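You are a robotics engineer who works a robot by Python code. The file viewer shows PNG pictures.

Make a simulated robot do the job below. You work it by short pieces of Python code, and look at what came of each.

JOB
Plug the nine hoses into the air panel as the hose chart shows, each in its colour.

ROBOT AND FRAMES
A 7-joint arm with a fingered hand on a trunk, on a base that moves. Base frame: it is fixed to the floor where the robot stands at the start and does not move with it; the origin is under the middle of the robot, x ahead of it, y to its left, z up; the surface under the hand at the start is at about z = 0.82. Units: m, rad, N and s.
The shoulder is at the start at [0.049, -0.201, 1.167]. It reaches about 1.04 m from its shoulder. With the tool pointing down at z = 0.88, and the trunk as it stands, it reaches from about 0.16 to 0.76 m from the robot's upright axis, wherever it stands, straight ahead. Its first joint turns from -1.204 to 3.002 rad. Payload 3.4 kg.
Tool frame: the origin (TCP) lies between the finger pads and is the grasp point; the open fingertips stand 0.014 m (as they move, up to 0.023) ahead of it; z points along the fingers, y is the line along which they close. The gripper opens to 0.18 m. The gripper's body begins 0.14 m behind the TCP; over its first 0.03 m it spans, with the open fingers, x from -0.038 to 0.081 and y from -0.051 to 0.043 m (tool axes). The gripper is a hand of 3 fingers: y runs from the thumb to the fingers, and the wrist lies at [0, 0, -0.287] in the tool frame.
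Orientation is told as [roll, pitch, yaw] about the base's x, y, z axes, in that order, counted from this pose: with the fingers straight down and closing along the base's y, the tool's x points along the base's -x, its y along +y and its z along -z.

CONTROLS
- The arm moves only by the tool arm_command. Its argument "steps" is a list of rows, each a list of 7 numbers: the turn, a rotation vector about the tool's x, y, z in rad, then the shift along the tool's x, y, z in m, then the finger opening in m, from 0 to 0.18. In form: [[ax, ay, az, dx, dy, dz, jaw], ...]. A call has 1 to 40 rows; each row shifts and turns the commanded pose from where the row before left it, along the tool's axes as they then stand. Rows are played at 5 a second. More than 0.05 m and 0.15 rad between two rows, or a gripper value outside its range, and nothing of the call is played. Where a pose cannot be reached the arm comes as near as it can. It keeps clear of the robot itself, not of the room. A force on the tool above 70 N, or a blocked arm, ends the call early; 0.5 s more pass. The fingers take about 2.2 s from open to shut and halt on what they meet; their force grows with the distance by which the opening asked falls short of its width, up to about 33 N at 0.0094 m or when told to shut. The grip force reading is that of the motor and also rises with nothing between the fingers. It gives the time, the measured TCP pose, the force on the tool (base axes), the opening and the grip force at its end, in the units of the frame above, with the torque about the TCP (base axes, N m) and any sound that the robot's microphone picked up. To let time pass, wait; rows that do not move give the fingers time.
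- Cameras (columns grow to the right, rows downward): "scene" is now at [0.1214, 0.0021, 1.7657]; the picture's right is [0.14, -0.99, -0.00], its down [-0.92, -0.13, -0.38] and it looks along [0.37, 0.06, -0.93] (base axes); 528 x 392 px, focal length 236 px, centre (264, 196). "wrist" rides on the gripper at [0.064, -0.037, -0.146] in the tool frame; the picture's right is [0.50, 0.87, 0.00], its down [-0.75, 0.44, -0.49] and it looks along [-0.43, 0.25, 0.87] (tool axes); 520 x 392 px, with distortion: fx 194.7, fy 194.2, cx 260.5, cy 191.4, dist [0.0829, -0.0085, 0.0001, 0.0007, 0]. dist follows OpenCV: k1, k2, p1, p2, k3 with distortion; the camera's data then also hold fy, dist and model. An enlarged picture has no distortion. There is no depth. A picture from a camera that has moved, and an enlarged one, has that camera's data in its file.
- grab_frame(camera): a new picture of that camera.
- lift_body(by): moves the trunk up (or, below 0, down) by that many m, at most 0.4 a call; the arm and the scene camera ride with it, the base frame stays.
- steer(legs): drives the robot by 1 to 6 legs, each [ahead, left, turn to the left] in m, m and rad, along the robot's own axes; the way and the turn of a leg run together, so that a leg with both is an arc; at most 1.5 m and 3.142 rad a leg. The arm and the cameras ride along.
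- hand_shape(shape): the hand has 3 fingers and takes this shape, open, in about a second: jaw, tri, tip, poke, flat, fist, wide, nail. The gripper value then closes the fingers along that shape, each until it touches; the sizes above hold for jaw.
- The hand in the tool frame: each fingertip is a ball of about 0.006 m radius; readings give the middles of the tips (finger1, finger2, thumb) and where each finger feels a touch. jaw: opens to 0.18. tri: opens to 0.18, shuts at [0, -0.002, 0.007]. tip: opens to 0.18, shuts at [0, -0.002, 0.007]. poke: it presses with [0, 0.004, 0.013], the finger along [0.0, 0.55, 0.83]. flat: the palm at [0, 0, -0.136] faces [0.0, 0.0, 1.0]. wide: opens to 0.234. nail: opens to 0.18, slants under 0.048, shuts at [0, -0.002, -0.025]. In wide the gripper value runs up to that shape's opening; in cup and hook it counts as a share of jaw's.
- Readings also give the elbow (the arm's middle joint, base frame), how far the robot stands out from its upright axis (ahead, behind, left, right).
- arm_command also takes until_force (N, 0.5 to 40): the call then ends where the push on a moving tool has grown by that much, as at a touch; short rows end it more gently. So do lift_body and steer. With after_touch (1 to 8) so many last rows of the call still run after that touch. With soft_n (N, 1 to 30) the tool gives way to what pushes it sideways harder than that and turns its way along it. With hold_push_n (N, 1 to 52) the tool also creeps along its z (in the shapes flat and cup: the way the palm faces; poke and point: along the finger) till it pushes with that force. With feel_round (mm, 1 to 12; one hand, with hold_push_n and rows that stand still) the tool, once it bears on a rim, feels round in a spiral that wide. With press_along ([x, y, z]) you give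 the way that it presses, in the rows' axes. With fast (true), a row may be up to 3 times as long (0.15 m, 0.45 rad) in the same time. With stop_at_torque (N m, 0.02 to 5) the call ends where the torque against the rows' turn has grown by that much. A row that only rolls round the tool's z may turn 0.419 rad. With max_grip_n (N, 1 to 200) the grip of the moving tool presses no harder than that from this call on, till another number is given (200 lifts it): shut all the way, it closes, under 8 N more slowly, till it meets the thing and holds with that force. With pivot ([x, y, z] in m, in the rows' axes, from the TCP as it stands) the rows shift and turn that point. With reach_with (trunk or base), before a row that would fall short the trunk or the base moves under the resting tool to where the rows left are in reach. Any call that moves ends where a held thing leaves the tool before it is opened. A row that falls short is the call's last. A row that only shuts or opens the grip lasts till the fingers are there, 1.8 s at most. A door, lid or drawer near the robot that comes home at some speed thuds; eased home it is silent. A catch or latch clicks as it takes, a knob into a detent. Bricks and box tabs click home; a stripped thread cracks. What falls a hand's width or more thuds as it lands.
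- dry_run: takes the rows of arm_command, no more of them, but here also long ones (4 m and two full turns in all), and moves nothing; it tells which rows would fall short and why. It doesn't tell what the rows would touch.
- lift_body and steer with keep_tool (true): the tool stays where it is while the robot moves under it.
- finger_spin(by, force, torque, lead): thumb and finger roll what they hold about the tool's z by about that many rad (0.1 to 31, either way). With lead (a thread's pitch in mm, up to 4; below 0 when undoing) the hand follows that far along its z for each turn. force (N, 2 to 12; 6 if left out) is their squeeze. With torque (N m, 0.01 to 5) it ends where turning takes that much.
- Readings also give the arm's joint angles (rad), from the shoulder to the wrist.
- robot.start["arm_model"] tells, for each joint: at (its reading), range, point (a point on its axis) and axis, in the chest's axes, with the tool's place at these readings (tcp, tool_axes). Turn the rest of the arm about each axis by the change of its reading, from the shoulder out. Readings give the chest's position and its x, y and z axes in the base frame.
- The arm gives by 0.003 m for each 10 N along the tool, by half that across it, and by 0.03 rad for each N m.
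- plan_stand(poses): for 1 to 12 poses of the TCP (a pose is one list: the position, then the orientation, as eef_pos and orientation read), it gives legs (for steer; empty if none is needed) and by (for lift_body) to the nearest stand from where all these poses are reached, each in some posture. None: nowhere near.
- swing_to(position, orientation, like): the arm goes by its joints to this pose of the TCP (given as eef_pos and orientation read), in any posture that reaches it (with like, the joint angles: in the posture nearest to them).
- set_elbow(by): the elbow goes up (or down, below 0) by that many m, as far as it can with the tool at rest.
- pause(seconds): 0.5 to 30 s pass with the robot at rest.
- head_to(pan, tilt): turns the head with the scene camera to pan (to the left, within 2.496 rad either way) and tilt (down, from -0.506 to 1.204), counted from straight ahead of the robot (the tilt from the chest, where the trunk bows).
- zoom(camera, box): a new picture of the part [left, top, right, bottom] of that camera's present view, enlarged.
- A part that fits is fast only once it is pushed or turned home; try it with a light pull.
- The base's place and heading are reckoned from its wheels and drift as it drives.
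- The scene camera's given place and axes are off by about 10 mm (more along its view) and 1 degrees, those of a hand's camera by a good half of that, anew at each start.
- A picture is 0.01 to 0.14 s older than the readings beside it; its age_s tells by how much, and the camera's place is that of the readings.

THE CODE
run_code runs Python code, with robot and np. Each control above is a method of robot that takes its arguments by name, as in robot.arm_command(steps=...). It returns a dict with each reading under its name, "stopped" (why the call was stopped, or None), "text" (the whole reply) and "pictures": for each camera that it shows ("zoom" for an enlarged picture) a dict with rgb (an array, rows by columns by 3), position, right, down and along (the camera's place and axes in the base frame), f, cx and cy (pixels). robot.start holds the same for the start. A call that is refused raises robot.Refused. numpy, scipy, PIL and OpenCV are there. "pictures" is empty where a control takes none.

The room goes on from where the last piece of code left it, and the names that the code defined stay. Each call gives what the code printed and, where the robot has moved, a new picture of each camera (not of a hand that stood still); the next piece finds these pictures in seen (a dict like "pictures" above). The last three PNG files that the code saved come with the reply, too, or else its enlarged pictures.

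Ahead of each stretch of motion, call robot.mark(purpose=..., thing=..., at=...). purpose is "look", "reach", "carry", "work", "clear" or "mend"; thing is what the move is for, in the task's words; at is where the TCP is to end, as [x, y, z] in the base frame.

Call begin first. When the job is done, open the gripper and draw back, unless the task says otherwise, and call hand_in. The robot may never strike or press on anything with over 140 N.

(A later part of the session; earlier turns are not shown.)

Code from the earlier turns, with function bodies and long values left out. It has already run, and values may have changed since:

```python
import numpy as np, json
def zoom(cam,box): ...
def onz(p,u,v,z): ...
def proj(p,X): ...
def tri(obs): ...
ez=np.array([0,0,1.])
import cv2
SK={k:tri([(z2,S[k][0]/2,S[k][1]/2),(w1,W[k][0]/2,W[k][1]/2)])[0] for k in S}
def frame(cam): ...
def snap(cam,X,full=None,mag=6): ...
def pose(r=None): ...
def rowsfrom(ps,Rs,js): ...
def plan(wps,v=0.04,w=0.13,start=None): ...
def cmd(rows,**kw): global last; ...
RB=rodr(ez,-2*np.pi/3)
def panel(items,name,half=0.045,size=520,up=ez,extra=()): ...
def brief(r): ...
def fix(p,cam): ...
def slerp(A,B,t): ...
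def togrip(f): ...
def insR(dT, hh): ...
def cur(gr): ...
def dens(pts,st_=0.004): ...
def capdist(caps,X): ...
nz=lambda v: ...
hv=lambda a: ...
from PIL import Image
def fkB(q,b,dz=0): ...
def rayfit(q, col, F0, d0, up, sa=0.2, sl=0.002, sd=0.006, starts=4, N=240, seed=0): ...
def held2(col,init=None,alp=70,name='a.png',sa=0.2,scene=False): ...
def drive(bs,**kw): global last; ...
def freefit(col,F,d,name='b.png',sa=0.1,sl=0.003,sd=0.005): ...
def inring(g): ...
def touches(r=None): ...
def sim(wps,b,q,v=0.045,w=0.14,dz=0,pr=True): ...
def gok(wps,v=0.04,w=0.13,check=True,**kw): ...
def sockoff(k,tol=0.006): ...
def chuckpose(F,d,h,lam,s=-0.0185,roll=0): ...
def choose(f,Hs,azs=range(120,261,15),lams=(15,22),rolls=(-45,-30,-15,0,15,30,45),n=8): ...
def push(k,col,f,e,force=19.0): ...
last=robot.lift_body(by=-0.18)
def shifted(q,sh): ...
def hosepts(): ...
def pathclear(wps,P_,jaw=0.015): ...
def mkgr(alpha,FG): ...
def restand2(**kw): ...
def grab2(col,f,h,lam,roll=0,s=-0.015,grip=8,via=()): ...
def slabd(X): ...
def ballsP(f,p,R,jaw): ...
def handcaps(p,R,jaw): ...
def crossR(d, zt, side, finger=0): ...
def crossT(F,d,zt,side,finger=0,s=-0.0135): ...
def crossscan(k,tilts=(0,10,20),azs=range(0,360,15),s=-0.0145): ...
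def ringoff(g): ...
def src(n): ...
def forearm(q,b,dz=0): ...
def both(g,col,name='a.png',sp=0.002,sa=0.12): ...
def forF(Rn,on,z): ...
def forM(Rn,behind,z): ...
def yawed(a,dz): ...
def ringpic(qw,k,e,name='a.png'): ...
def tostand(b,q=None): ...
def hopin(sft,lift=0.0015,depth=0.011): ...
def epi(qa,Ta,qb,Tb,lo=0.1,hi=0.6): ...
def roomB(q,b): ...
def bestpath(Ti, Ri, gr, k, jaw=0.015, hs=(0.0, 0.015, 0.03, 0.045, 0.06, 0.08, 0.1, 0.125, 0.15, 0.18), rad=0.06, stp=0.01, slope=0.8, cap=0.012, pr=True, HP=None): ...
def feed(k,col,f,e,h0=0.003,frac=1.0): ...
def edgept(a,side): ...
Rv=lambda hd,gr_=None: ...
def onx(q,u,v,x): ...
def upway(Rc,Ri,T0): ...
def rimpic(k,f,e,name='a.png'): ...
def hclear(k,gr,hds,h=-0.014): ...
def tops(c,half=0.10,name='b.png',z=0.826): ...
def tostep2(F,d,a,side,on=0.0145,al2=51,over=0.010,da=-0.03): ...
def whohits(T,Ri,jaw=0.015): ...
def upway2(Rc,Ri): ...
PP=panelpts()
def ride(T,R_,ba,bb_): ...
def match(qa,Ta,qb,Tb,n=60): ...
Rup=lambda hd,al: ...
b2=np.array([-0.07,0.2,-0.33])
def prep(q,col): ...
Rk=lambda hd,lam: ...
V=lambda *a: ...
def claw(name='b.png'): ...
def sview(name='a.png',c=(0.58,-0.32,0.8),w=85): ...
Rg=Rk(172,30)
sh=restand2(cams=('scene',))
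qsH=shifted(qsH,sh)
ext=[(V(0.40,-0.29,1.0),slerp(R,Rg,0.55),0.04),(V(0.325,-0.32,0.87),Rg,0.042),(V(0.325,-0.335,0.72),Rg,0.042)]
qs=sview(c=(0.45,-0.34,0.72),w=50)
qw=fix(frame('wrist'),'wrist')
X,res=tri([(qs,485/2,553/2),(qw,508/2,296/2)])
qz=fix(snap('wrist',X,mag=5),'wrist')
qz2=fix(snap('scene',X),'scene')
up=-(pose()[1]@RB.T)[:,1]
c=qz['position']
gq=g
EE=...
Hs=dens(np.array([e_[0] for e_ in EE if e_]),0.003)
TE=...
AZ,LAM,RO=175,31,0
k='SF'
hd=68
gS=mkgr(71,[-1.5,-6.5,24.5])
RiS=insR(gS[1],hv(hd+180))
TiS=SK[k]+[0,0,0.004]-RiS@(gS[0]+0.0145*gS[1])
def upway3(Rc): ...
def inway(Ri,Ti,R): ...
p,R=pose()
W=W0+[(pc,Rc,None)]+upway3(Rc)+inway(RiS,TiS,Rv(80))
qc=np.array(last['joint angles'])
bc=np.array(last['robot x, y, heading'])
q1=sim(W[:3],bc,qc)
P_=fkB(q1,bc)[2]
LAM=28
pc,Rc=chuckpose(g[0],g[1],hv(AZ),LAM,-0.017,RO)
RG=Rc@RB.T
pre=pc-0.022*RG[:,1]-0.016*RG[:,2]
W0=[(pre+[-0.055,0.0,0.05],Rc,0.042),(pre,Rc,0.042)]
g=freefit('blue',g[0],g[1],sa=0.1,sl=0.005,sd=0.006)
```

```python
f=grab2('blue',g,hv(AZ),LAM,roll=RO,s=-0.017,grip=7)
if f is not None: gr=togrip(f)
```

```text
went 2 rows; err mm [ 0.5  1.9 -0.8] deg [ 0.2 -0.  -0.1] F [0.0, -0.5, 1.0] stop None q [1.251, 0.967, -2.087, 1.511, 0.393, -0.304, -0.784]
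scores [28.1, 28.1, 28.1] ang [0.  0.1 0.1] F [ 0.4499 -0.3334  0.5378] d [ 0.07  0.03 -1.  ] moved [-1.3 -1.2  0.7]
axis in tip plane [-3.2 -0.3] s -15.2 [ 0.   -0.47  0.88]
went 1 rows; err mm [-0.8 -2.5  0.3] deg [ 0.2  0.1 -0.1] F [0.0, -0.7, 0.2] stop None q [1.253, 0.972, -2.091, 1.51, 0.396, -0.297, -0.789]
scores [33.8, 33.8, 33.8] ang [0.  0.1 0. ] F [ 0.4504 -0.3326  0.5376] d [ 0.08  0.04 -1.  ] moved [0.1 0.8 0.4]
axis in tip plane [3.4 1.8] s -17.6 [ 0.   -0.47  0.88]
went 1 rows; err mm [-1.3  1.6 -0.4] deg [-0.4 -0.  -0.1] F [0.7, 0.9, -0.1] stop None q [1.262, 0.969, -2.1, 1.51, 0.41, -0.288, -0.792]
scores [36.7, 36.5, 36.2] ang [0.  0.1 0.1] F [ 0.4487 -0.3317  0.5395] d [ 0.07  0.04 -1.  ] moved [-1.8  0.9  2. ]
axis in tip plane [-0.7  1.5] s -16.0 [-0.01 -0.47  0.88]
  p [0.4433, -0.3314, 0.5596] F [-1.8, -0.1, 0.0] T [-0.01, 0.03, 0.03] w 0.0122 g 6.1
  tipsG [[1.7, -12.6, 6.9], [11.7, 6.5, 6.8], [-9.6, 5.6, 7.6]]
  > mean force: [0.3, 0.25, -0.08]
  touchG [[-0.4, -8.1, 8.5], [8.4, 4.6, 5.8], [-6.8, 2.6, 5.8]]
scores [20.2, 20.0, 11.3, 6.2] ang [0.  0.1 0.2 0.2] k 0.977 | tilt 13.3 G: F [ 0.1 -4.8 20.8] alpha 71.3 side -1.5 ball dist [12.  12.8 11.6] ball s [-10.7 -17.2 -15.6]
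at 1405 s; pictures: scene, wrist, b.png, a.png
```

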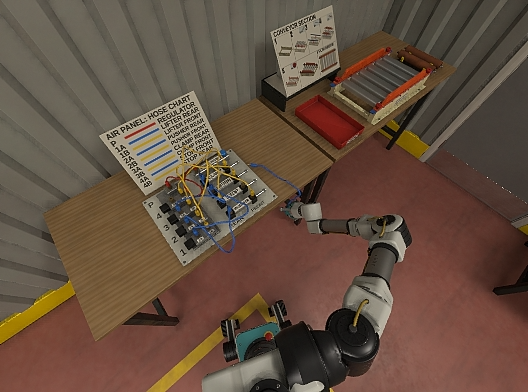

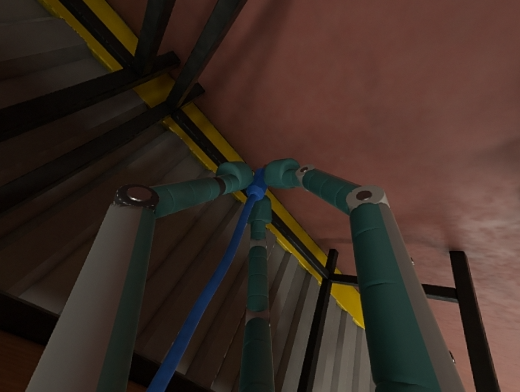

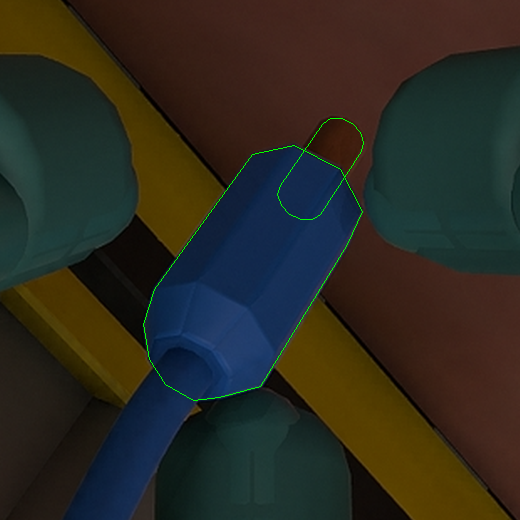

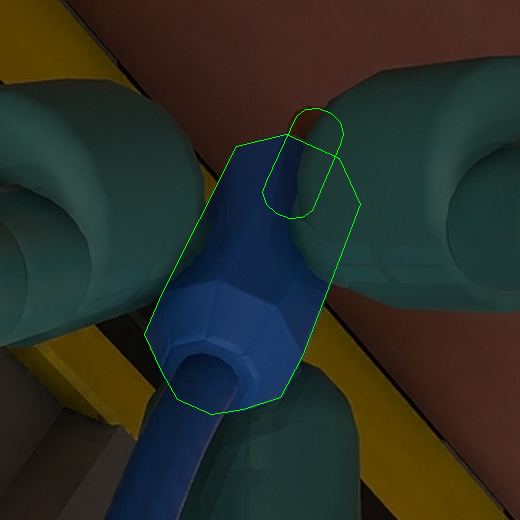

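```python
p,R=pose();robot.mark(purpose='mend',thing='blue hose plug, grip farther back',at=(p+[0,0,0.005]).tolist())
t_=p-0.0048*g[1]
r=cmd(rowsfrom([p,p,t_,t_],[R]*4,[0,0.027,0.027,0.027]))
g=freefit('blue',g[0],g[1],sa=0.08,sl=0.003,sd=0.003);o_,sx=inring(g)
if np.linalg.norm(o_-[0,0.001])<0.005:
    r=cmd([[0,0,0,0,0,0,0.0]],max_grip_n=7);brief(r)
    f=held2('blue',init=g[:2]);gr=togrip(f)
```

```text
scores [30.2, 30.2, 30.2] ang [0.  0.2 0. ] F [ 0.4496 -0.3311  0.5375] d [ 0.08  0.04 -1.  ] moved [-1.6  1.1  0.4]
axis in tip plane [-0.1  1. ] s -22.2 [ 0.   -0.46  0.89]
  p [0.4433, -0.3324, 0.5651] F [0.6, -0.4, 0.0] T [0.02, 0.01, 0.01] w 0.0142 g 7.0
  tipsG [[1.1, -11.4, 6.9], [11.5, 6.1, 6.9], [-9.9, 6.1, 6.3]]
  > mean force: [0.15, 0.23, -0.2]
  touchG [[0.4, -6.8, 8.0], [7.1, 6.2, 6.0], [-7.4, 3.7, 5.0]]
scores [18.2, 18.1, 18.0, 18.0] ang [0.  0.1 0.1 0.2] k 0.978 | tilt 11.4 G: F [-0.7 -7.1 27.9] alpha 69.2 side -1.3 ball dist [11.5 12.5 10.8] ball s [-18.1 -24.5 -24.6]
at 1408 s; pictures: scene, wrist, b.png, a.png
```

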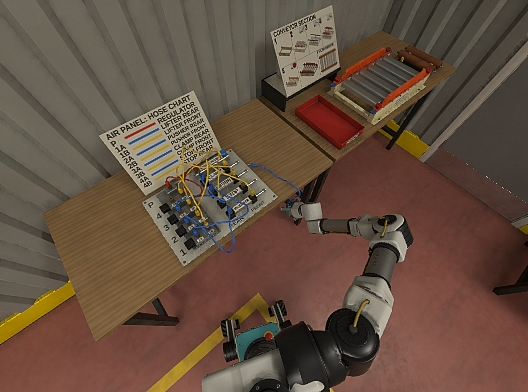

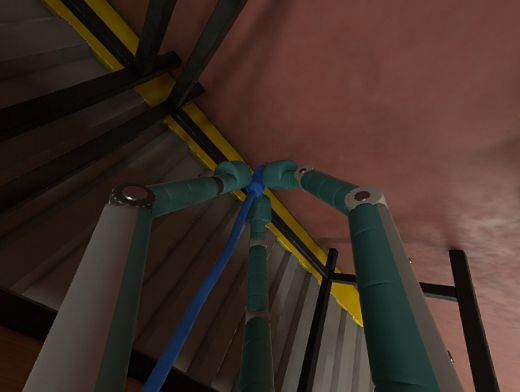

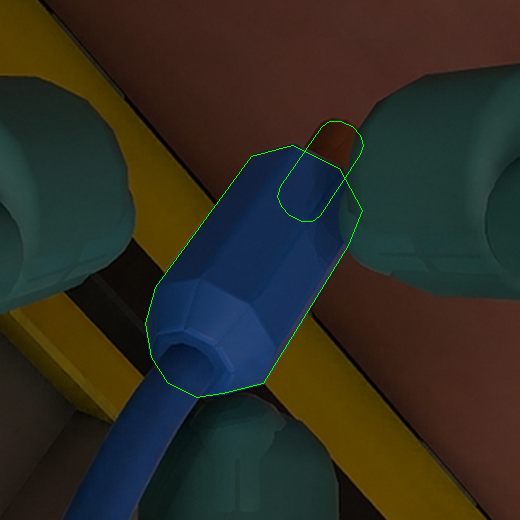

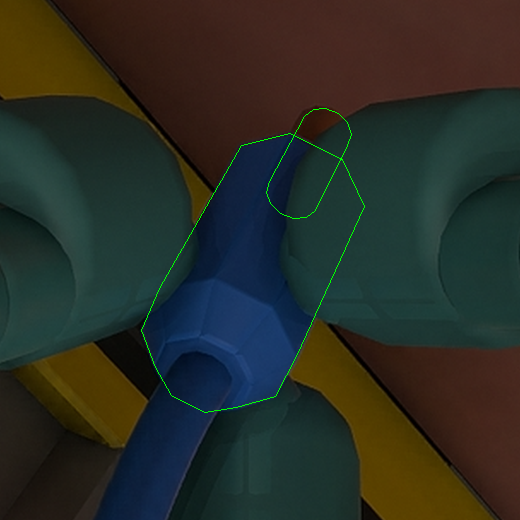

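```python
k='SF';robot.mark(purpose='carry',thing='blue hose plug to STOP FRONT',at=(SK[k]+[0,0,0.025]).tolist())
r=gok(upway3(pose()[1]),v=0.042,w=0.13,check=False);print(r['gripper_width'],touches(),r['grasp_force'])
qs=sview(name='c.png',c=(0.42,-0.3,0.85),w=70)
f=held2('blue',init=cur(gr));gr=togrip(f)
a_=qs['rgb'].astype(float);bl=(a_[...,2]>1.6*a_[...,0])&(a_[...,2]>1.25*a_[...,1]);u=proj(qs,np.array([[0.44,-0.25,0.82],[0.68,-0.235,0.82],[0.68,-0.36,0.82],[0.44,-0.38,0.82]]))
m_=np.zeros(bl.shape,np.uint8);cv2.fillPoly(m_,[u.astype(np.int32)],1);ont=(bl&(m_>0)).sum();print('blue pixels over the table',ont)
if r['gripper_width']>0.006 and touches()>=2 and ont<60:
    g0=mkgr(69,[-1,-7.5,27]);gm=(0.5*(gr[0]+g0[0]),nz(gr[1]+2*g0[1]))
    Ri=insR(gm[1],hv(hd+180));Ti=SK[k]+[0,0,0.004]-Ri@(gm[0]+0.0145*gm[1]);print(whohits(Ti,Ri))
    r=gok(inway(Ri,Ti,pose()[1]),v=0.038,w=0.12,check=False)
    f=held2('blue',init=cur(gm));gr=togrip(f);e=sockoff(k,0.008)
    print('tip off',((f[0]+0.0142*f[1]-SK[k]-e)*1000).round(1),last['grasp_force'],last['gripper_width'])
    qr,tz=rimpic(k,f,e,'b.png')
```

```text
went 20 rows; err mm [ 1.5  1.5 -1.8] deg [ 0.4 -0.2 -0.1] F [-0.6, 0.2, -0.7] stop None q [2.909, 0.761, -2.129, 1.833, 2.14, -2.021, 0.12]
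0.0128 3 4.9
scores [18.6, 18.6, 18.6, 18.6] ang [0.  0.1 0.1 0.1] k 0.974 | tilt 5.0 G: F [ 0.8 -8.2 26.1] alpha 62.8 side -1.4 ball dist [10.7 10.9 13.1] ball s [-16.2 -24.4 -23.5]
blue pixels over the table 0
['2B:-3 f2.2 z0.986']
went 14 rows; err mm [1.4 2.6 2.5] deg [-0.2 -0.  -0.2] F [-0.1, 0.7, -1.0] stop None q [2.035, 0.119, -2.154, 1.257, 1.892, -1.555, 0.496]
scores [12.6, 12.5, 9.9, 9.5] ang [0.  0.3 7.5 6.1] k 0.962 | tilt 8.1 G: F [ 1.6 -6.9 29.1] alpha 59.0 side -1.4 ball dist [13.4  9.4 13.2] ball s [-17.4 -26.1 -25.6]

socket offset mm [ 0.3 -0.   0. ] ['SF'] [1]
tip off [ 2.6 -3.8 12. ] 4.8 0.014
ring px [524. 395.] tip px [479. 518.]
at 1421 s; pictures: scene, wrist, c.png, a.png, b.png
```

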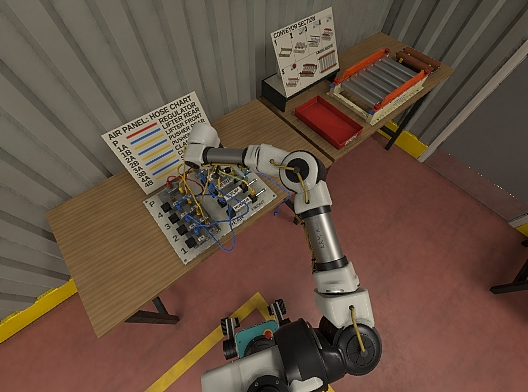

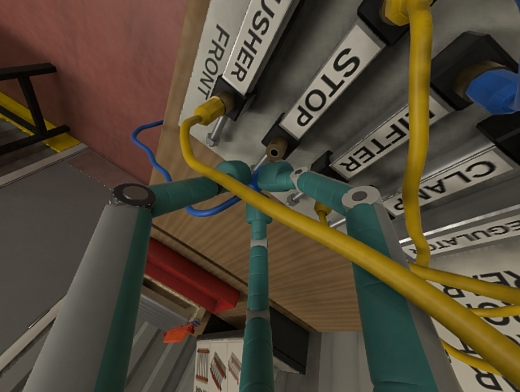

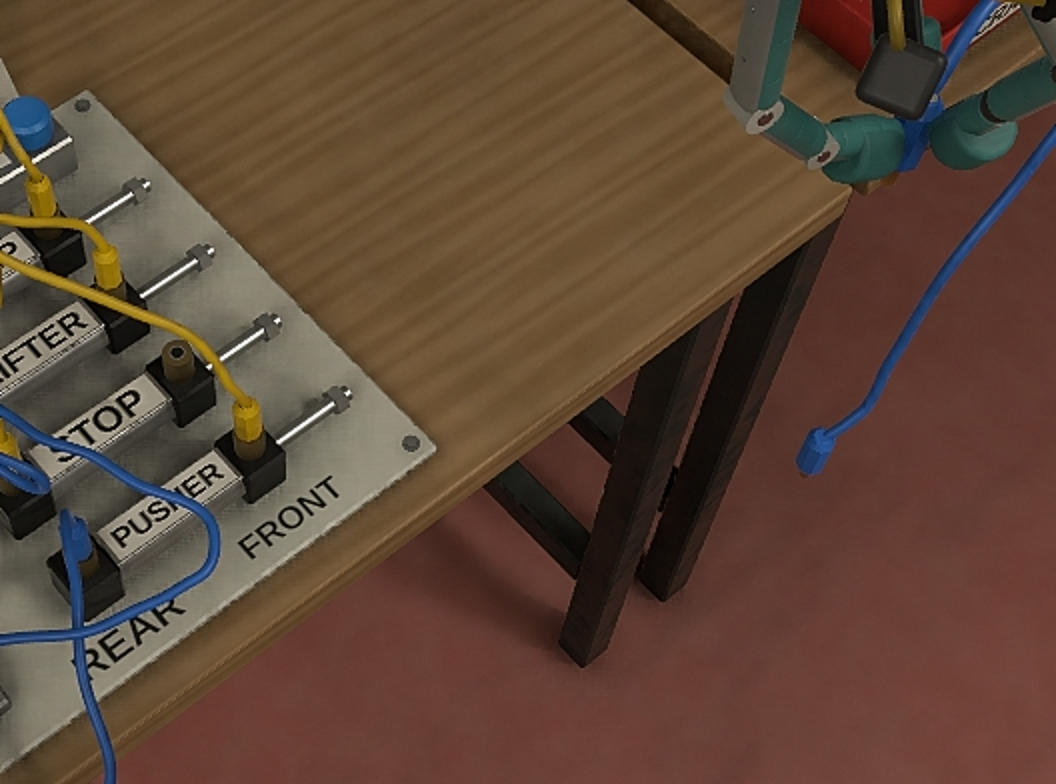

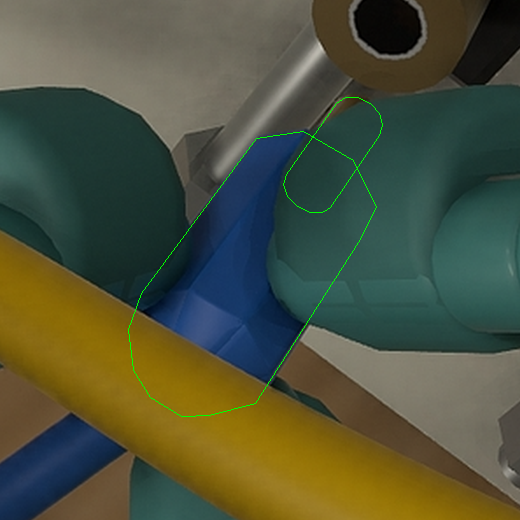

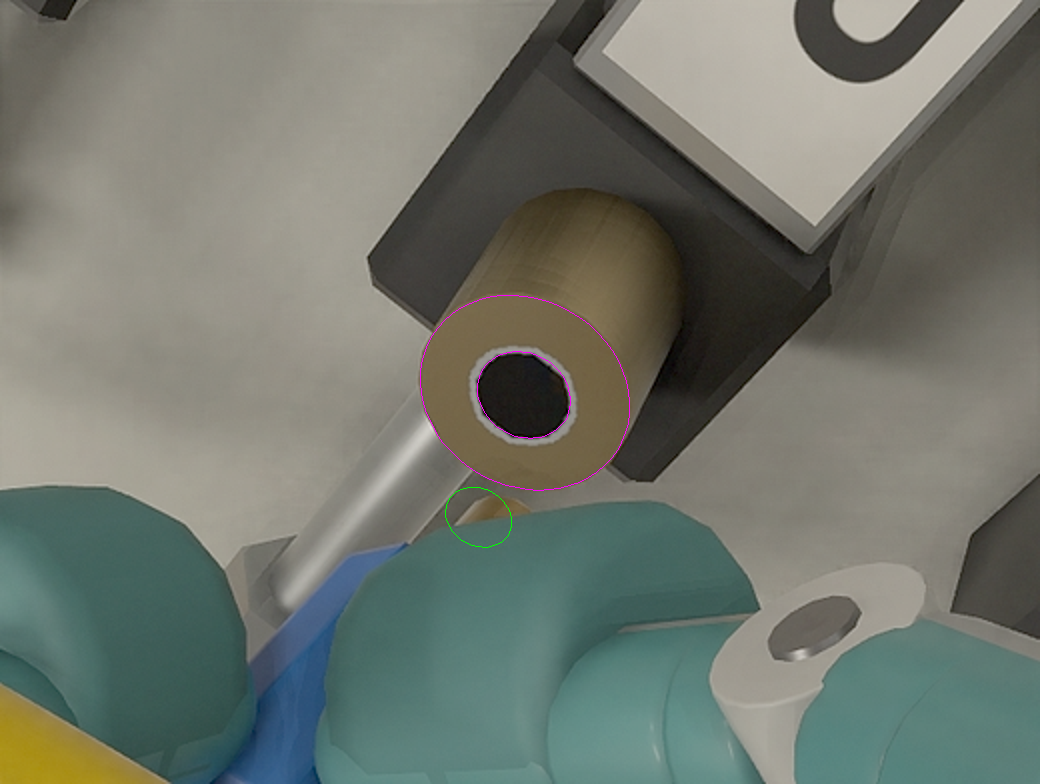

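```python
f=held2('blue',init=cur(gr),name='c.png');gr=togrip(f);tilt=np.degrees(np.arccos(-f[1][2]))
if tilt<25:
    f,off=feed(k,'blue',f,e);gr=togrip(f)
    if off[2]<-0.004 and np.linalg.norm(off[:2])<0.003:
        robot.mark(purpose='work',thing='blue plug into STOP FRONT',at=(pose()[0]-[0,0,0.009]).tolist())
        ok=push(k,'blue',f,e);print(ok)
        f=held2('blue',init=cur(gr),sa=0.1);print('tip off',((f[0]+0.0142*f[1]-SK[k]-e)*1000).round(1))
    else: qr,tz=rimpic(k,f,e,'b.png')
```

```text
scores [1.6, 1.6, 1.4, 0.9] ang [0.  0.1 0.4 4.8] k 0.952 | tilt 19.1 G: F [-2.6 -7.2 24.8] alpha 57.5 side -17.0 ball dist [11.3  7.3 14.7] ball s [-13.9 -25.6 -19. ]
went 5 rows; err mm [  4.4 -10.2  11.2] deg [-14.9 -12.   -0. ] F [0.1, -0.4, -0.1] stop stopped in row 2: the held thing left the tool; the commanded pose is now the measured one q [2.033, 0.12, -2.15, 1.255, 1.89, -1.56, 0.496]
  p [0.5527, -0.1367, 0.9345] F [0.1, -0.4, -0.1] T [0.05, 0.02, 0.02] w 0.0 g 6.3
  tipsG [[0.9, -5.7, 7.5], [5.2, 2.6, 7.3], [-4.1, 2.8, 8.2]]
  > stopped in row 2: the held thing left the tool; the commanded pose is now the measured one
Traceback (most recent call last):
  File "code551", line 3, in <module>
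    f,off=feed(k,'blue',f,e);gr=togrip(f)
          ~~~~^^^^^^^^^^^^^^
  File "code441", line 4, in feed
    r=gok([(T,R2,None)],v=0.01,w=0.08,check=False)
  File "code217", line 4, in gok
    if r['stopped']: brief(r);raise RuntimeError('stopped')
                              ^^^^^^^^^^^^^^^^^^^^^^^^^^^^^
RuntimeError: stopped
at 1426 s; pictures: scene, wrist, c.png
```

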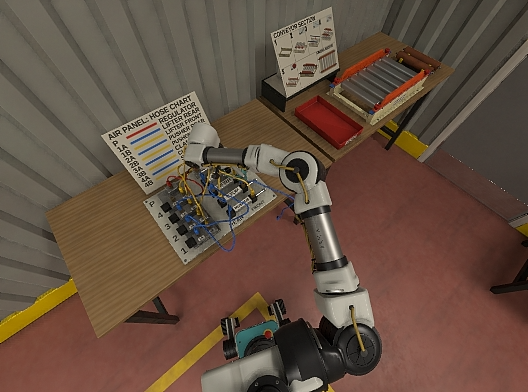

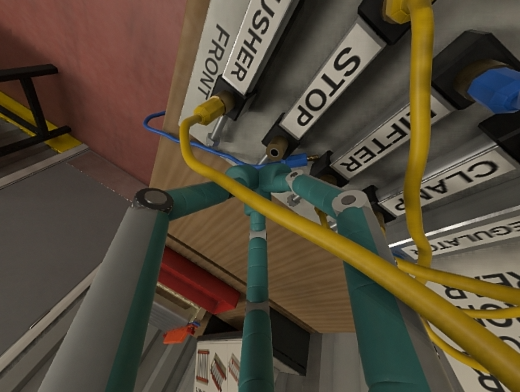

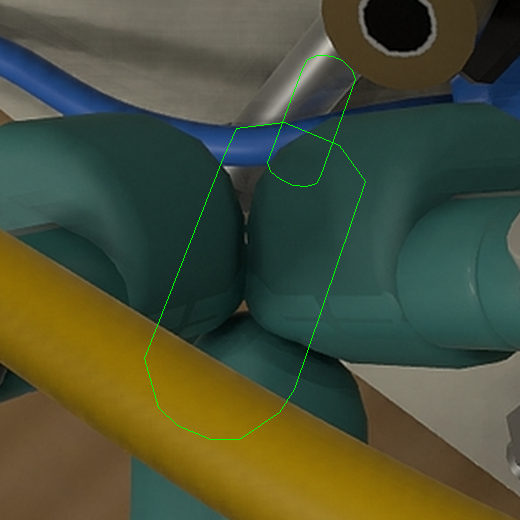

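```python
qs=sview(name='a.png',c=(0.5,-0.2,0.8),w=50)
qw=fix(frame('wrist'),'wrist');Image.fromarray(np.clip((qw['rgb']/255.)**0.75*255,0,255).astype(np.uint8)).resize((1040,784),Image.BICUBIC).save('b.png')
qz=fix(zoom('wrist',[220,115,360,220]),'wrist');Image.fromarray(np.clip((qz['rgb']/255.)**0.7*255,0,255).astype(np.uint8)).resize((1040,784),Image.BICUBIC).save('c.png')
```

```text
at 1426 s; pictures: a.png, b.png, c.png
```

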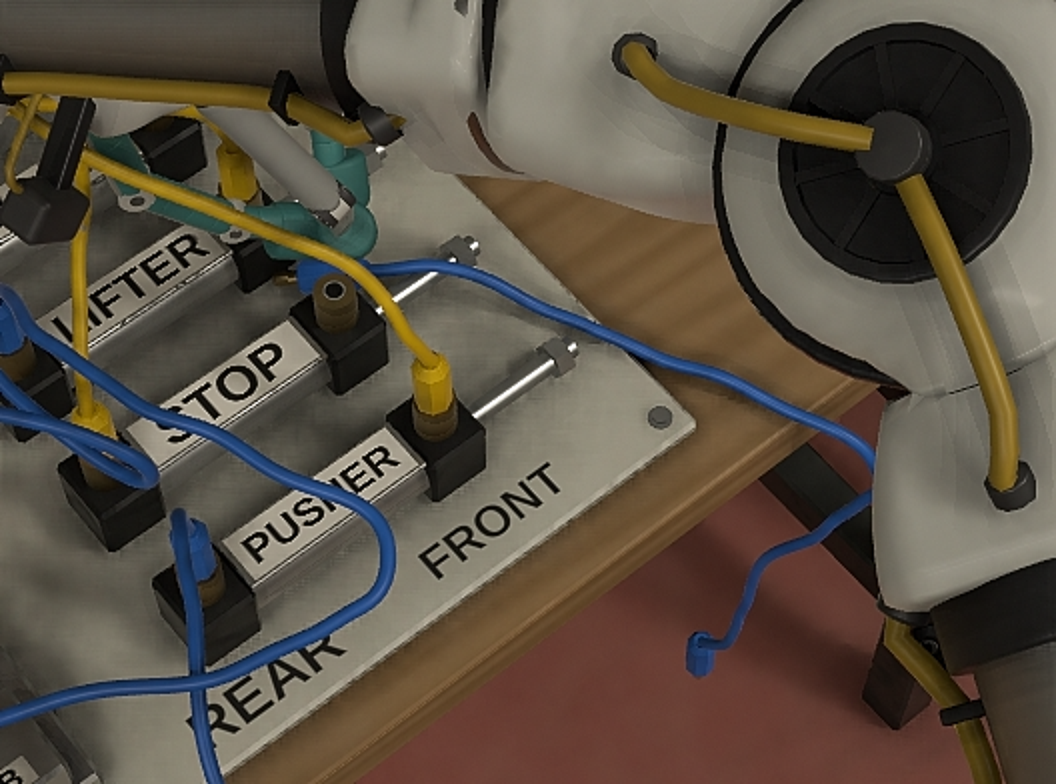

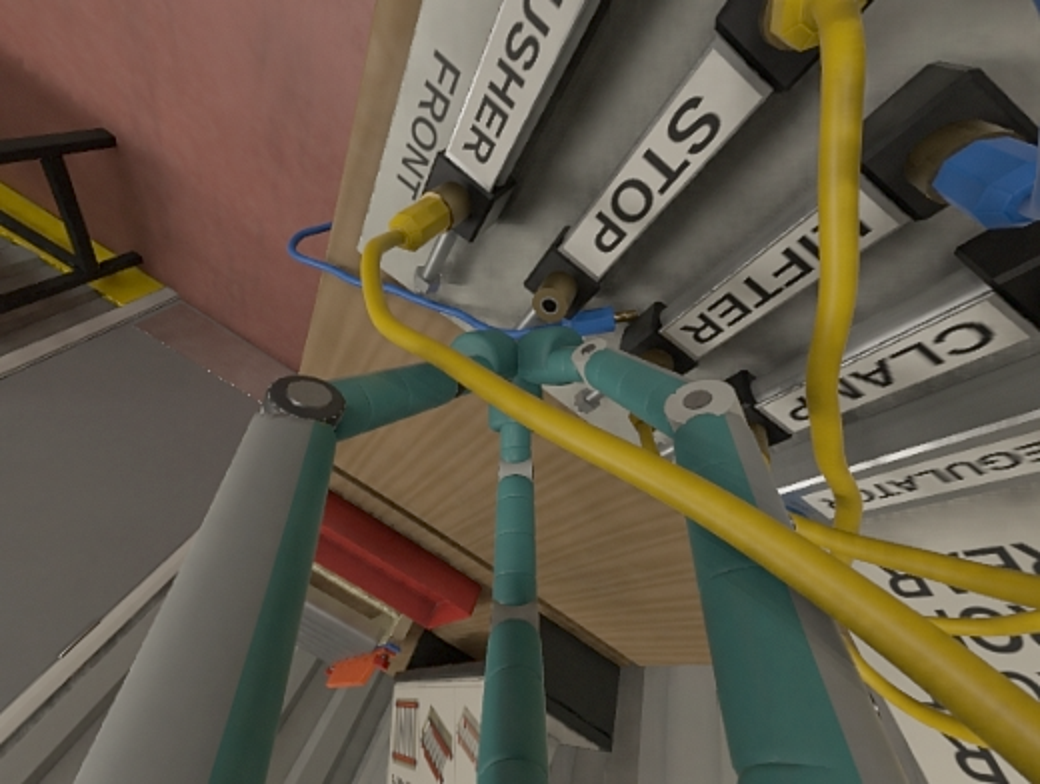

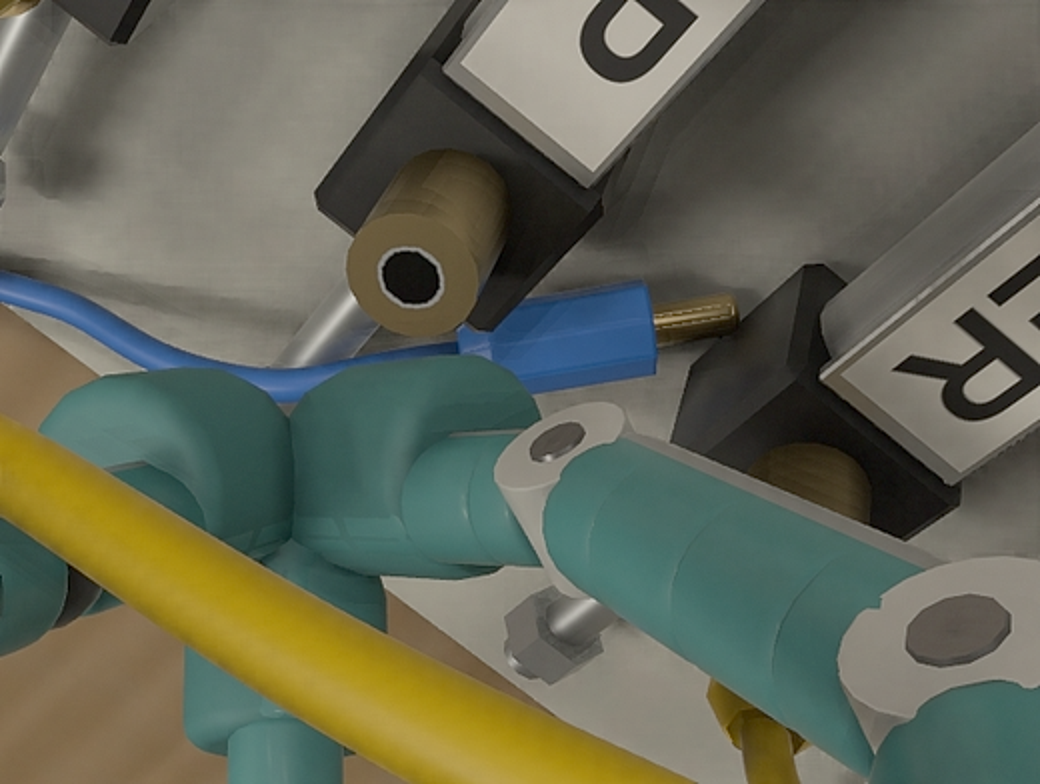

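```python
for z in (0.68,0.64,0.60,0.56): print(z,onz(qs,700/2,655/2,z).round(3))
print(onz(qs,820/2,425/2,0.823).round(3))
p,R=pose();Rg=Rk(172,29)
ext=[(p+[-0.012,-0.045,0.035],R,0.012),(V(0.45,-0.235,1.02),slerp(R,Rg,0.2),0.03),(V(0.35,-0.25,0.97),slerp(R,Rg,0.6),0.04),(V(0.305,-0.26,0.86),Rg,0.042),(V(0.31,-0.265,0.73),Rg,0.042)]
print(pathclear(ext,hosepts(),0.02)[:16],min(pathclear(ext,TE,0.042)))
robot.mark(purpose='mend',thing='blue hose plug, hanging',at=[0.41,-0.27,0.62])
r=gok(ext,v=0.042,w=0.14)
qs=sview(c=(0.44,-0.25,0.72),w=50)
qw=fix(frame('wrist'),'wrist');Image.fromarray(np.clip((qw['rgb']/255.)**0.7*255,0,255).astype(np.uint8)).resize((1040,784),Image.BICUBIC).save('b.png')
```

```text
0.68 [ 0.39  -0.222  0.68 ]
0.64 [ 0.402 -0.235  0.64 ]
0.6 [ 0.415 -0.248  0.6  ]
0.56 [ 0.428 -0.261  0.56 ]
[ 0.401 -0.286  0.823]
[16, 25, 32, 35, 34, 35, 40, 49, 60, 72, 83, 91, 99, 106, 114, 121] 62
DRY would fall short: row 12 (row 12: joint 4 at its end (1 is at the shoulder); short by 0.017 m and 0.105 rad; another posture of the arm reaches the last pose; with reach_with the robot looks for a place from which the rows are in reach)
fingertips at the last pose, as now bent (base frame): [[0.31, -0.265, 0.722], [0.317, -0.262, 0.726], [0.315, -0.27, 0.726]]
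Traceback (most recent call last):
  File "code553", line 7, in <module>
    r=gok(ext,v=0.042,w=0.14)
  File "code217", line 3, in gok
    r=go(wps,v,w,check,**kw)
  File "code13", line 39, in go
    if not dryok(d): print('DRY',d['text']);raise RuntimeError('dry run')
                                            ^^^^^^^^^^^^^^^^^^^^^^^^^^^^^
RuntimeError: dry run
at 1426 s; pictures: scene, wrist
```

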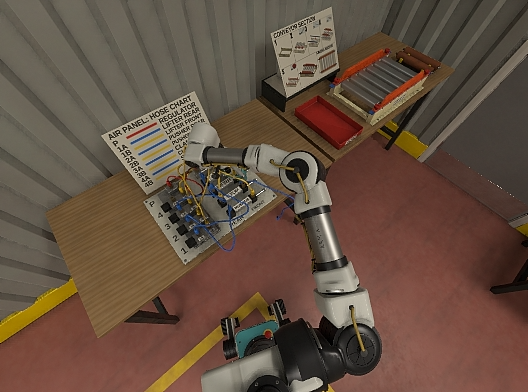

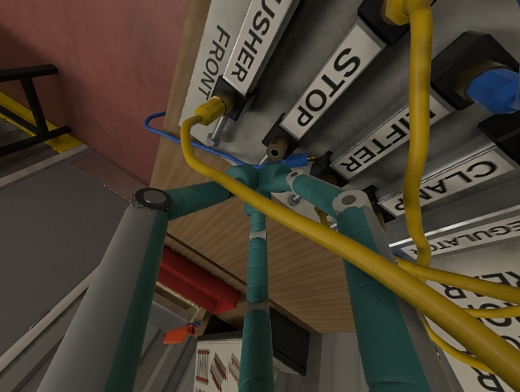

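```python
p,R=pose();Rg=Rk(180,27);Rn=Rk(178,14)
ext=[(p+[-0.012,-0.045,0.035],R,0.012),(V(0.45,-0.235,1.02),slerp(R,Rn,0.25),0.03),(V(0.35,-0.26,0.97),slerp(R,Rn,0.65),0.04),(V(0.30,-0.27,0.86),Rn,0.042),(V(0.315,-0.26,0.71),Rg,0.042)]
Hb=dens(np.array([[0.44,-0.265,0.825],[0.401,-0.286,0.823],[0.37,-0.305,0.81],[0.38,-0.29,0.76],[0.40,-0.26,0.69],[0.415,-0.25,0.6]]),0.004)
print(min(pathclear(ext,Hb,0.042)),min(pathclear(ext,TE,0.042)))
r=gok(ext,v=0.042,w=0.14)
qs=sview(c=(0.44,-0.25,0.72),w=50)
qw=fix(frame('wrist'),'wrist');Image.fromarray(np.clip((qw['rgb']/255.)**0.7*255,0,255).astype(np.uint8)).resize((1040,784),Image.BICUBIC).save('b.png')
```

```text
38 69
went 19 rows; err mm [ 1.2 -1.2  2.5] deg [0.1 0.1 0.2] F [-0.2, 0.1, -0.8] stop None q [1.635, 1.36, -2.267, 2.251, 0.581, -0.723, -1.077]
at 1431 s; pictures: scene, wrist, a.png, b.png
```

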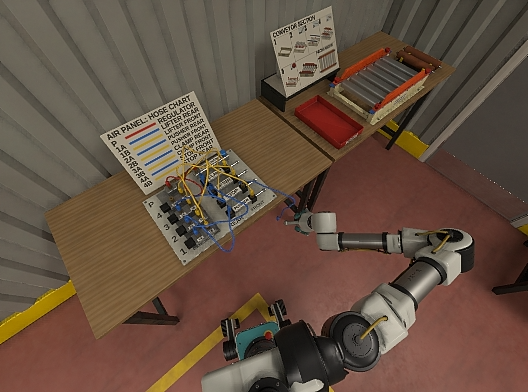

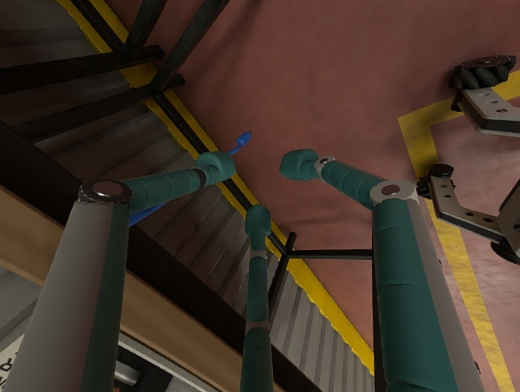

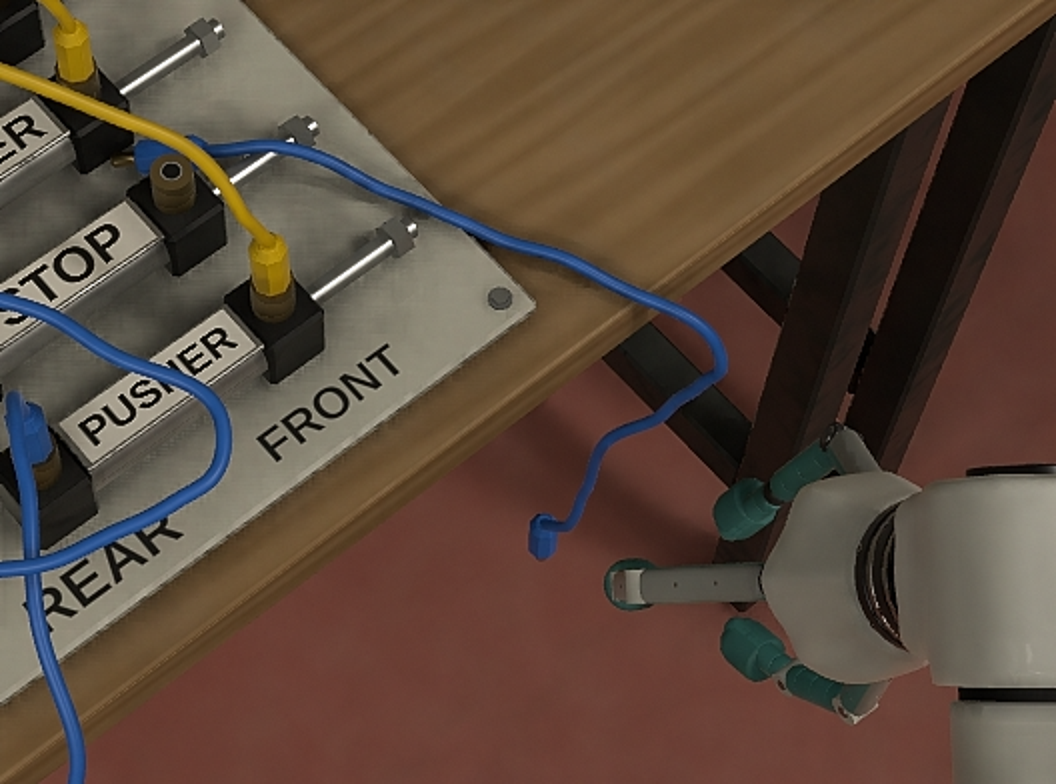

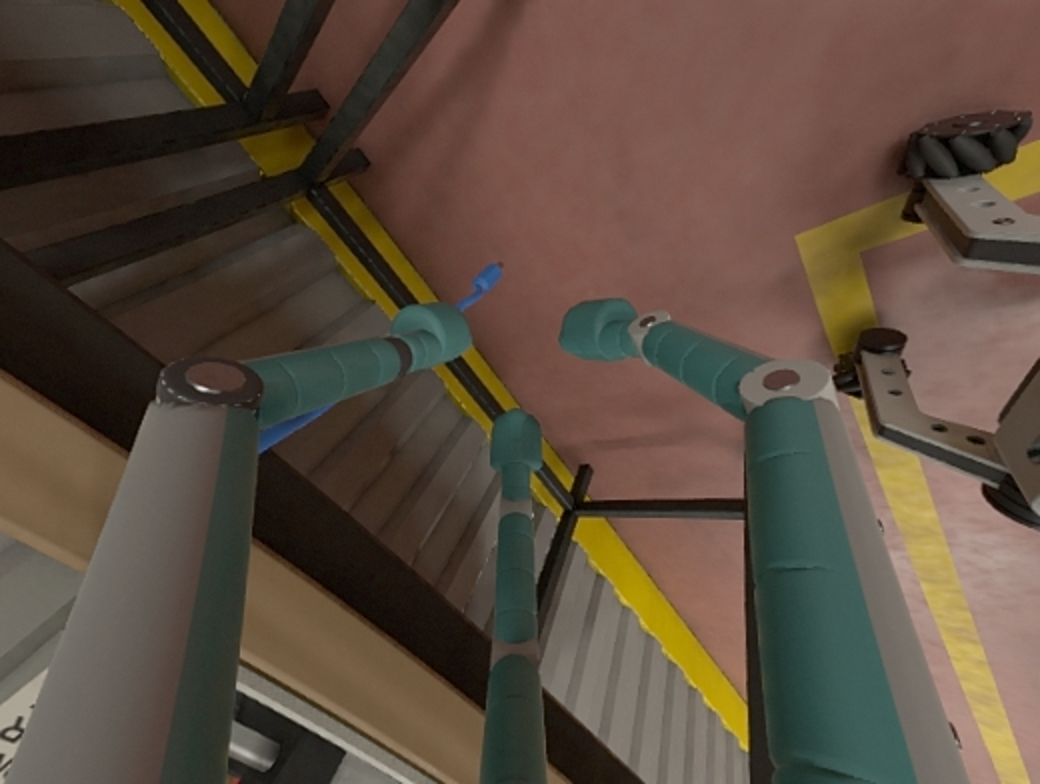

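```python
X,res=tri([(qs,542/2,537/2),(qw,488/2,277/2)]);print(X,res)
qz=fix(snap('wrist',X,mag=5),'wrist');qz2=fix(snap('scene',X),'scene');up=-(pose()[1]@RB.T)[:,1]
c=qz['position'];g=rayfit(qz,'blue',c+(X-0.013*ez-c)/0.975,-ez,up,sa=0.25,sl=0.003,sd=0.004);gq=g;g=(c+0.975*(g[0]-c),g[1],g[2]);print(g)
panel([(qz,[gq],gq[0]-0.012*g[1]),(qz2,[g],g[0]-0.012*g[1])],'b.png',half=0.03,up=up)
EE=epi(qw,[(478,293),(462,305),(420,338),(370,375),(322,412),(290,430),(262,445)],qs,[(548,522),(570,524),(585,495),(603,445),(640,425),(680,400),(718,372),(712,335),(660,300)],0.1,0.5);print(EE)
Hs=dens(np.array([e_[0] for e_ in EE if e_]+[[0.375,-0.305,0.8]]),0.003)
out=choose(g,Hs,azs=(145,160,175,190),lams=(28,),rolls=(-15,0,15,30),n=6)
```

```text
[ 0.43389739 -0.26668694  0.54033545] [np.float64(4.2391954713210237e-05), np.float64(4.239195471327997e-05)]
scores [30.5, 30.4, 30.4, 18.9] ang [0.  0.  0.1 0.3] (array([ 0.43606213, -0.26506791,  0.52596112]), array([-0.02993281, -0.02275322, -0.99929291]), np.float64(0.15351566002708164))
[[[0.416, -0.268, 0.585], [0.418, -0.268, 0.582], [0.42, -0.267, 0.58], [0.422, -0.267, 0.578], [0.423, -0.266, 0.576], [0.425, -0.266, 0.574], [0.427, -0.265, 0.571], [0.429, -0.265, 0.569]], [[0.414, -0.271, 0.609]], [[0.413, -0.276, 0.659]], [[0.398, -0.284, 0.712]], [[0.385, -0.29, 0.747]], [[0.38, -0.294, 0.763]], [[0.375, -0.298, 0.775]]]
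[[ 11.3 160.   28.   30.   18.3 -24.    0.5  -9.7  -0. ]
 [ 10.9 160.   28.   15.   18.3 -24.    0.5 -24.7  -0.2]
 [ 10.2 160.   28.    0.   13.8 -24.    0.4 -39.7  -0.4]
 [  8.  145.   28.   30.   23.9 -35.    0.6 -10.7   0.2]
 [  7.5 145.   28.   15.   22.1 -35.    0.5 -25.7  -0. ]
 [  6.9 145.   28.    0.   13.8 -35.    0.4 -40.7  -0.2]]
at 1431 s; pictures: b.png
```

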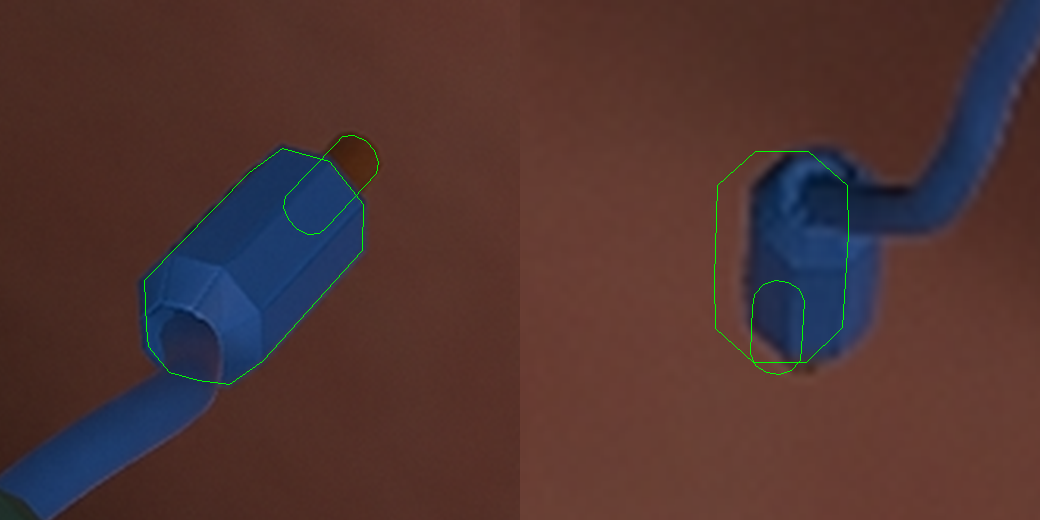

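```python
AZ,LAM,RO=168,32,15
pc,Rc=chuckpose(g[0],g[1],hv(AZ),LAM,-0.0185,RO);RG=Rc@RB.T;pre=pc-0.022*RG[:,1]-0.016*RG[:,2];print(pre)
W0=[(pre+[-0.055,0.006,0.05],Rc,0.042),(pre,Rc,0.042)]
print(min(pathclear(W0,Hs,0.042)),min(pathclear(W0+[(pc,Rc,None)],Hs,0.03)),min(pathclear(W0+[(pc,Rc,None)],TE,0.042)),'palm',capdist([(pc-0.155*Rc[:,2],pc-0.2*Rc[:,2],0.045)],Hs).min())
hd=70;gS=mkgr(70,[-1,-6,24]);RiS=insR(gS[1],hv(hd+180));TiS=SK[k]+[0,0,0.004]-RiS@(gS[0]+0.0145*gS[1])
def direct(Rc,Ri,Ti): return [(V(0.345,-0.27,0.63),Rc,None),(V(0.305,-0.275,0.84),Rk(150,14),None),(V(0.345,-0.265,0.975),Rk(110,14),None),(V(0.45,-0.23,1.0),Ri,None),(Ti+[-0.015,-0.045,0.035],Ri,None),(Ti+[0,-0.005,0.005],Ri,None)]
p,R=pose();W=W0+[(pc,Rc,None)]+direct(Rc,RiS,TiS)
print(robot.dry_run(steps=rowsfrom([p]+[w_[0] for w_ in W],[R]+[w_[1] for w_ in W],[0.02]*(len(W)+1)))['text'])
qc=np.array(last['joint angles']);bc=np.array(last['robot x, y, heading']);q1=sim(W[:3],bc,qc);P_=fkB(q1,bc)[2];print('arm-table',capdist([(P_[5],pc-0.18*Rc[:,2],0.052),(P_[3],P_[5],0.055)],TE).min());q2=sim(W[3:],bc,q1)
print(pathclear(W,hosepts())[-16:],min(pathclear(W,PP)),len(plan(W[3:],0.042,0.135,start=(pc,Rc))))
```

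```text
[ 0.40740632 -0.25237716  0.55260093]
17 15 40 palm 0.01755757308302397
every row is in reach
fingertips at the last pose, as now bent (base frame): [[0.558, -0.115, 0.913], [0.567, -0.159, 0.926], [0.523, -0.144, 0.926]]
6 rows; end [ 1.22  0.87 -2.12  1.62  0.23 -0.59 -0.23  0.    1.04] min margins [1.46 1.27 0.31 0.33 2.49 1.28 2.22] err 0.0 elbow 1.04
arm-table 0.04086050252509237
22 rows; end [ 1.9   0.22 -1.91  1.28  1.69 -1.67  0.48  0.    1.25] min margins [0.83 0.62 0.35 0.17 1.14 0.27 2.23] err 0.0 elbow 1.06
[113, 103, 93, 83, 74, 67, 57, 48, 40, 33, 30, 29, 28, 24, 17, 5] 22 23
at 1431 s; pictures: scene, wrist
```

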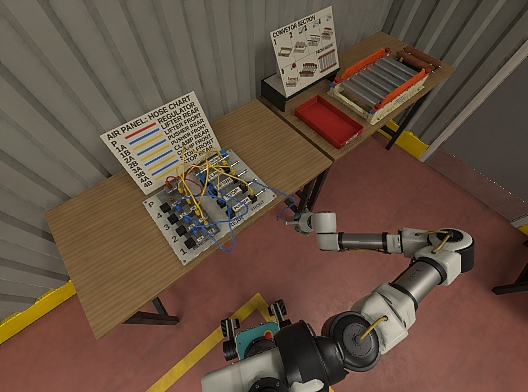

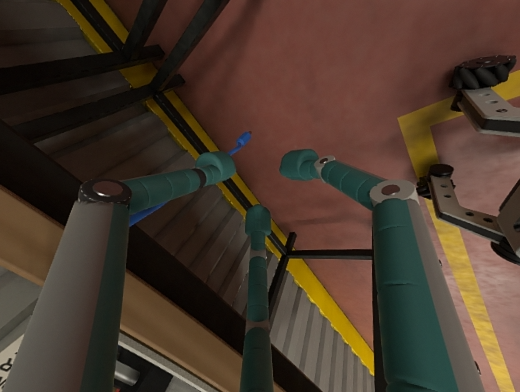

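```python
robot.mark(purpose='reach',thing='blue hose plug, hanging',at=pc.tolist())
r=gok(W0,v=0.03,w=0.1)
g=freefit('blue',g[0],g[1],sa=0.1,sl=0.005,sd=0.006,name='a.png');inring(g)
pc,Rc=chuckpose(g[0],g[1],hv(AZ),LAM,-0.0185,RO)
r=gok([(pc,Rc,0.030)],v=0.012,check=False,until_force=5)
g=freefit('blue',g[0],g[1],sa=0.08,sl=0.003,sd=0.003);o_,sx=inring(g)
```

```text
went 7 rows; err mm [-1.4  2.   0.9] deg [-0.1  0.  -0.1] F [0.5, -0.4, 0.6] stop None q [1.133, 0.951, -2.007, 1.742, 0.19, -0.684, -0.279]
scores [33.3, 33.1, 32.1] ang [0.  0.1 0.4] F [ 0.4301 -0.2671  0.5336] d [-0.02 -0.02 -1.  ] moved [-5.9 -2.   7.7]
axis in tip plane [-3.5 29.7] s -28.3 [-0.13 -0.51  0.85]
went 3 rows; err mm [-0.1 -0.9 -0.7] deg [ 0.   0.1 -0.2] F [0.2, -0.5, -0.5] stop None q [1.152, 0.937, -2.0, 1.686, 0.23, -0.637, -0.311]
scores [33.2, 33.2, 33.2] ang [0.  0.1 0.1] F [ 0.4283 -0.268   0.532 ] d [-0.05 -0.04 -1.  ] moved [-1.9 -0.9 -1.6]
axis in tip plane [ 0.  -0.3] s -18.6 [-0.17 -0.52  0.83]
at 1436 s; pictures: scene, wrist, a.png, b.png
```

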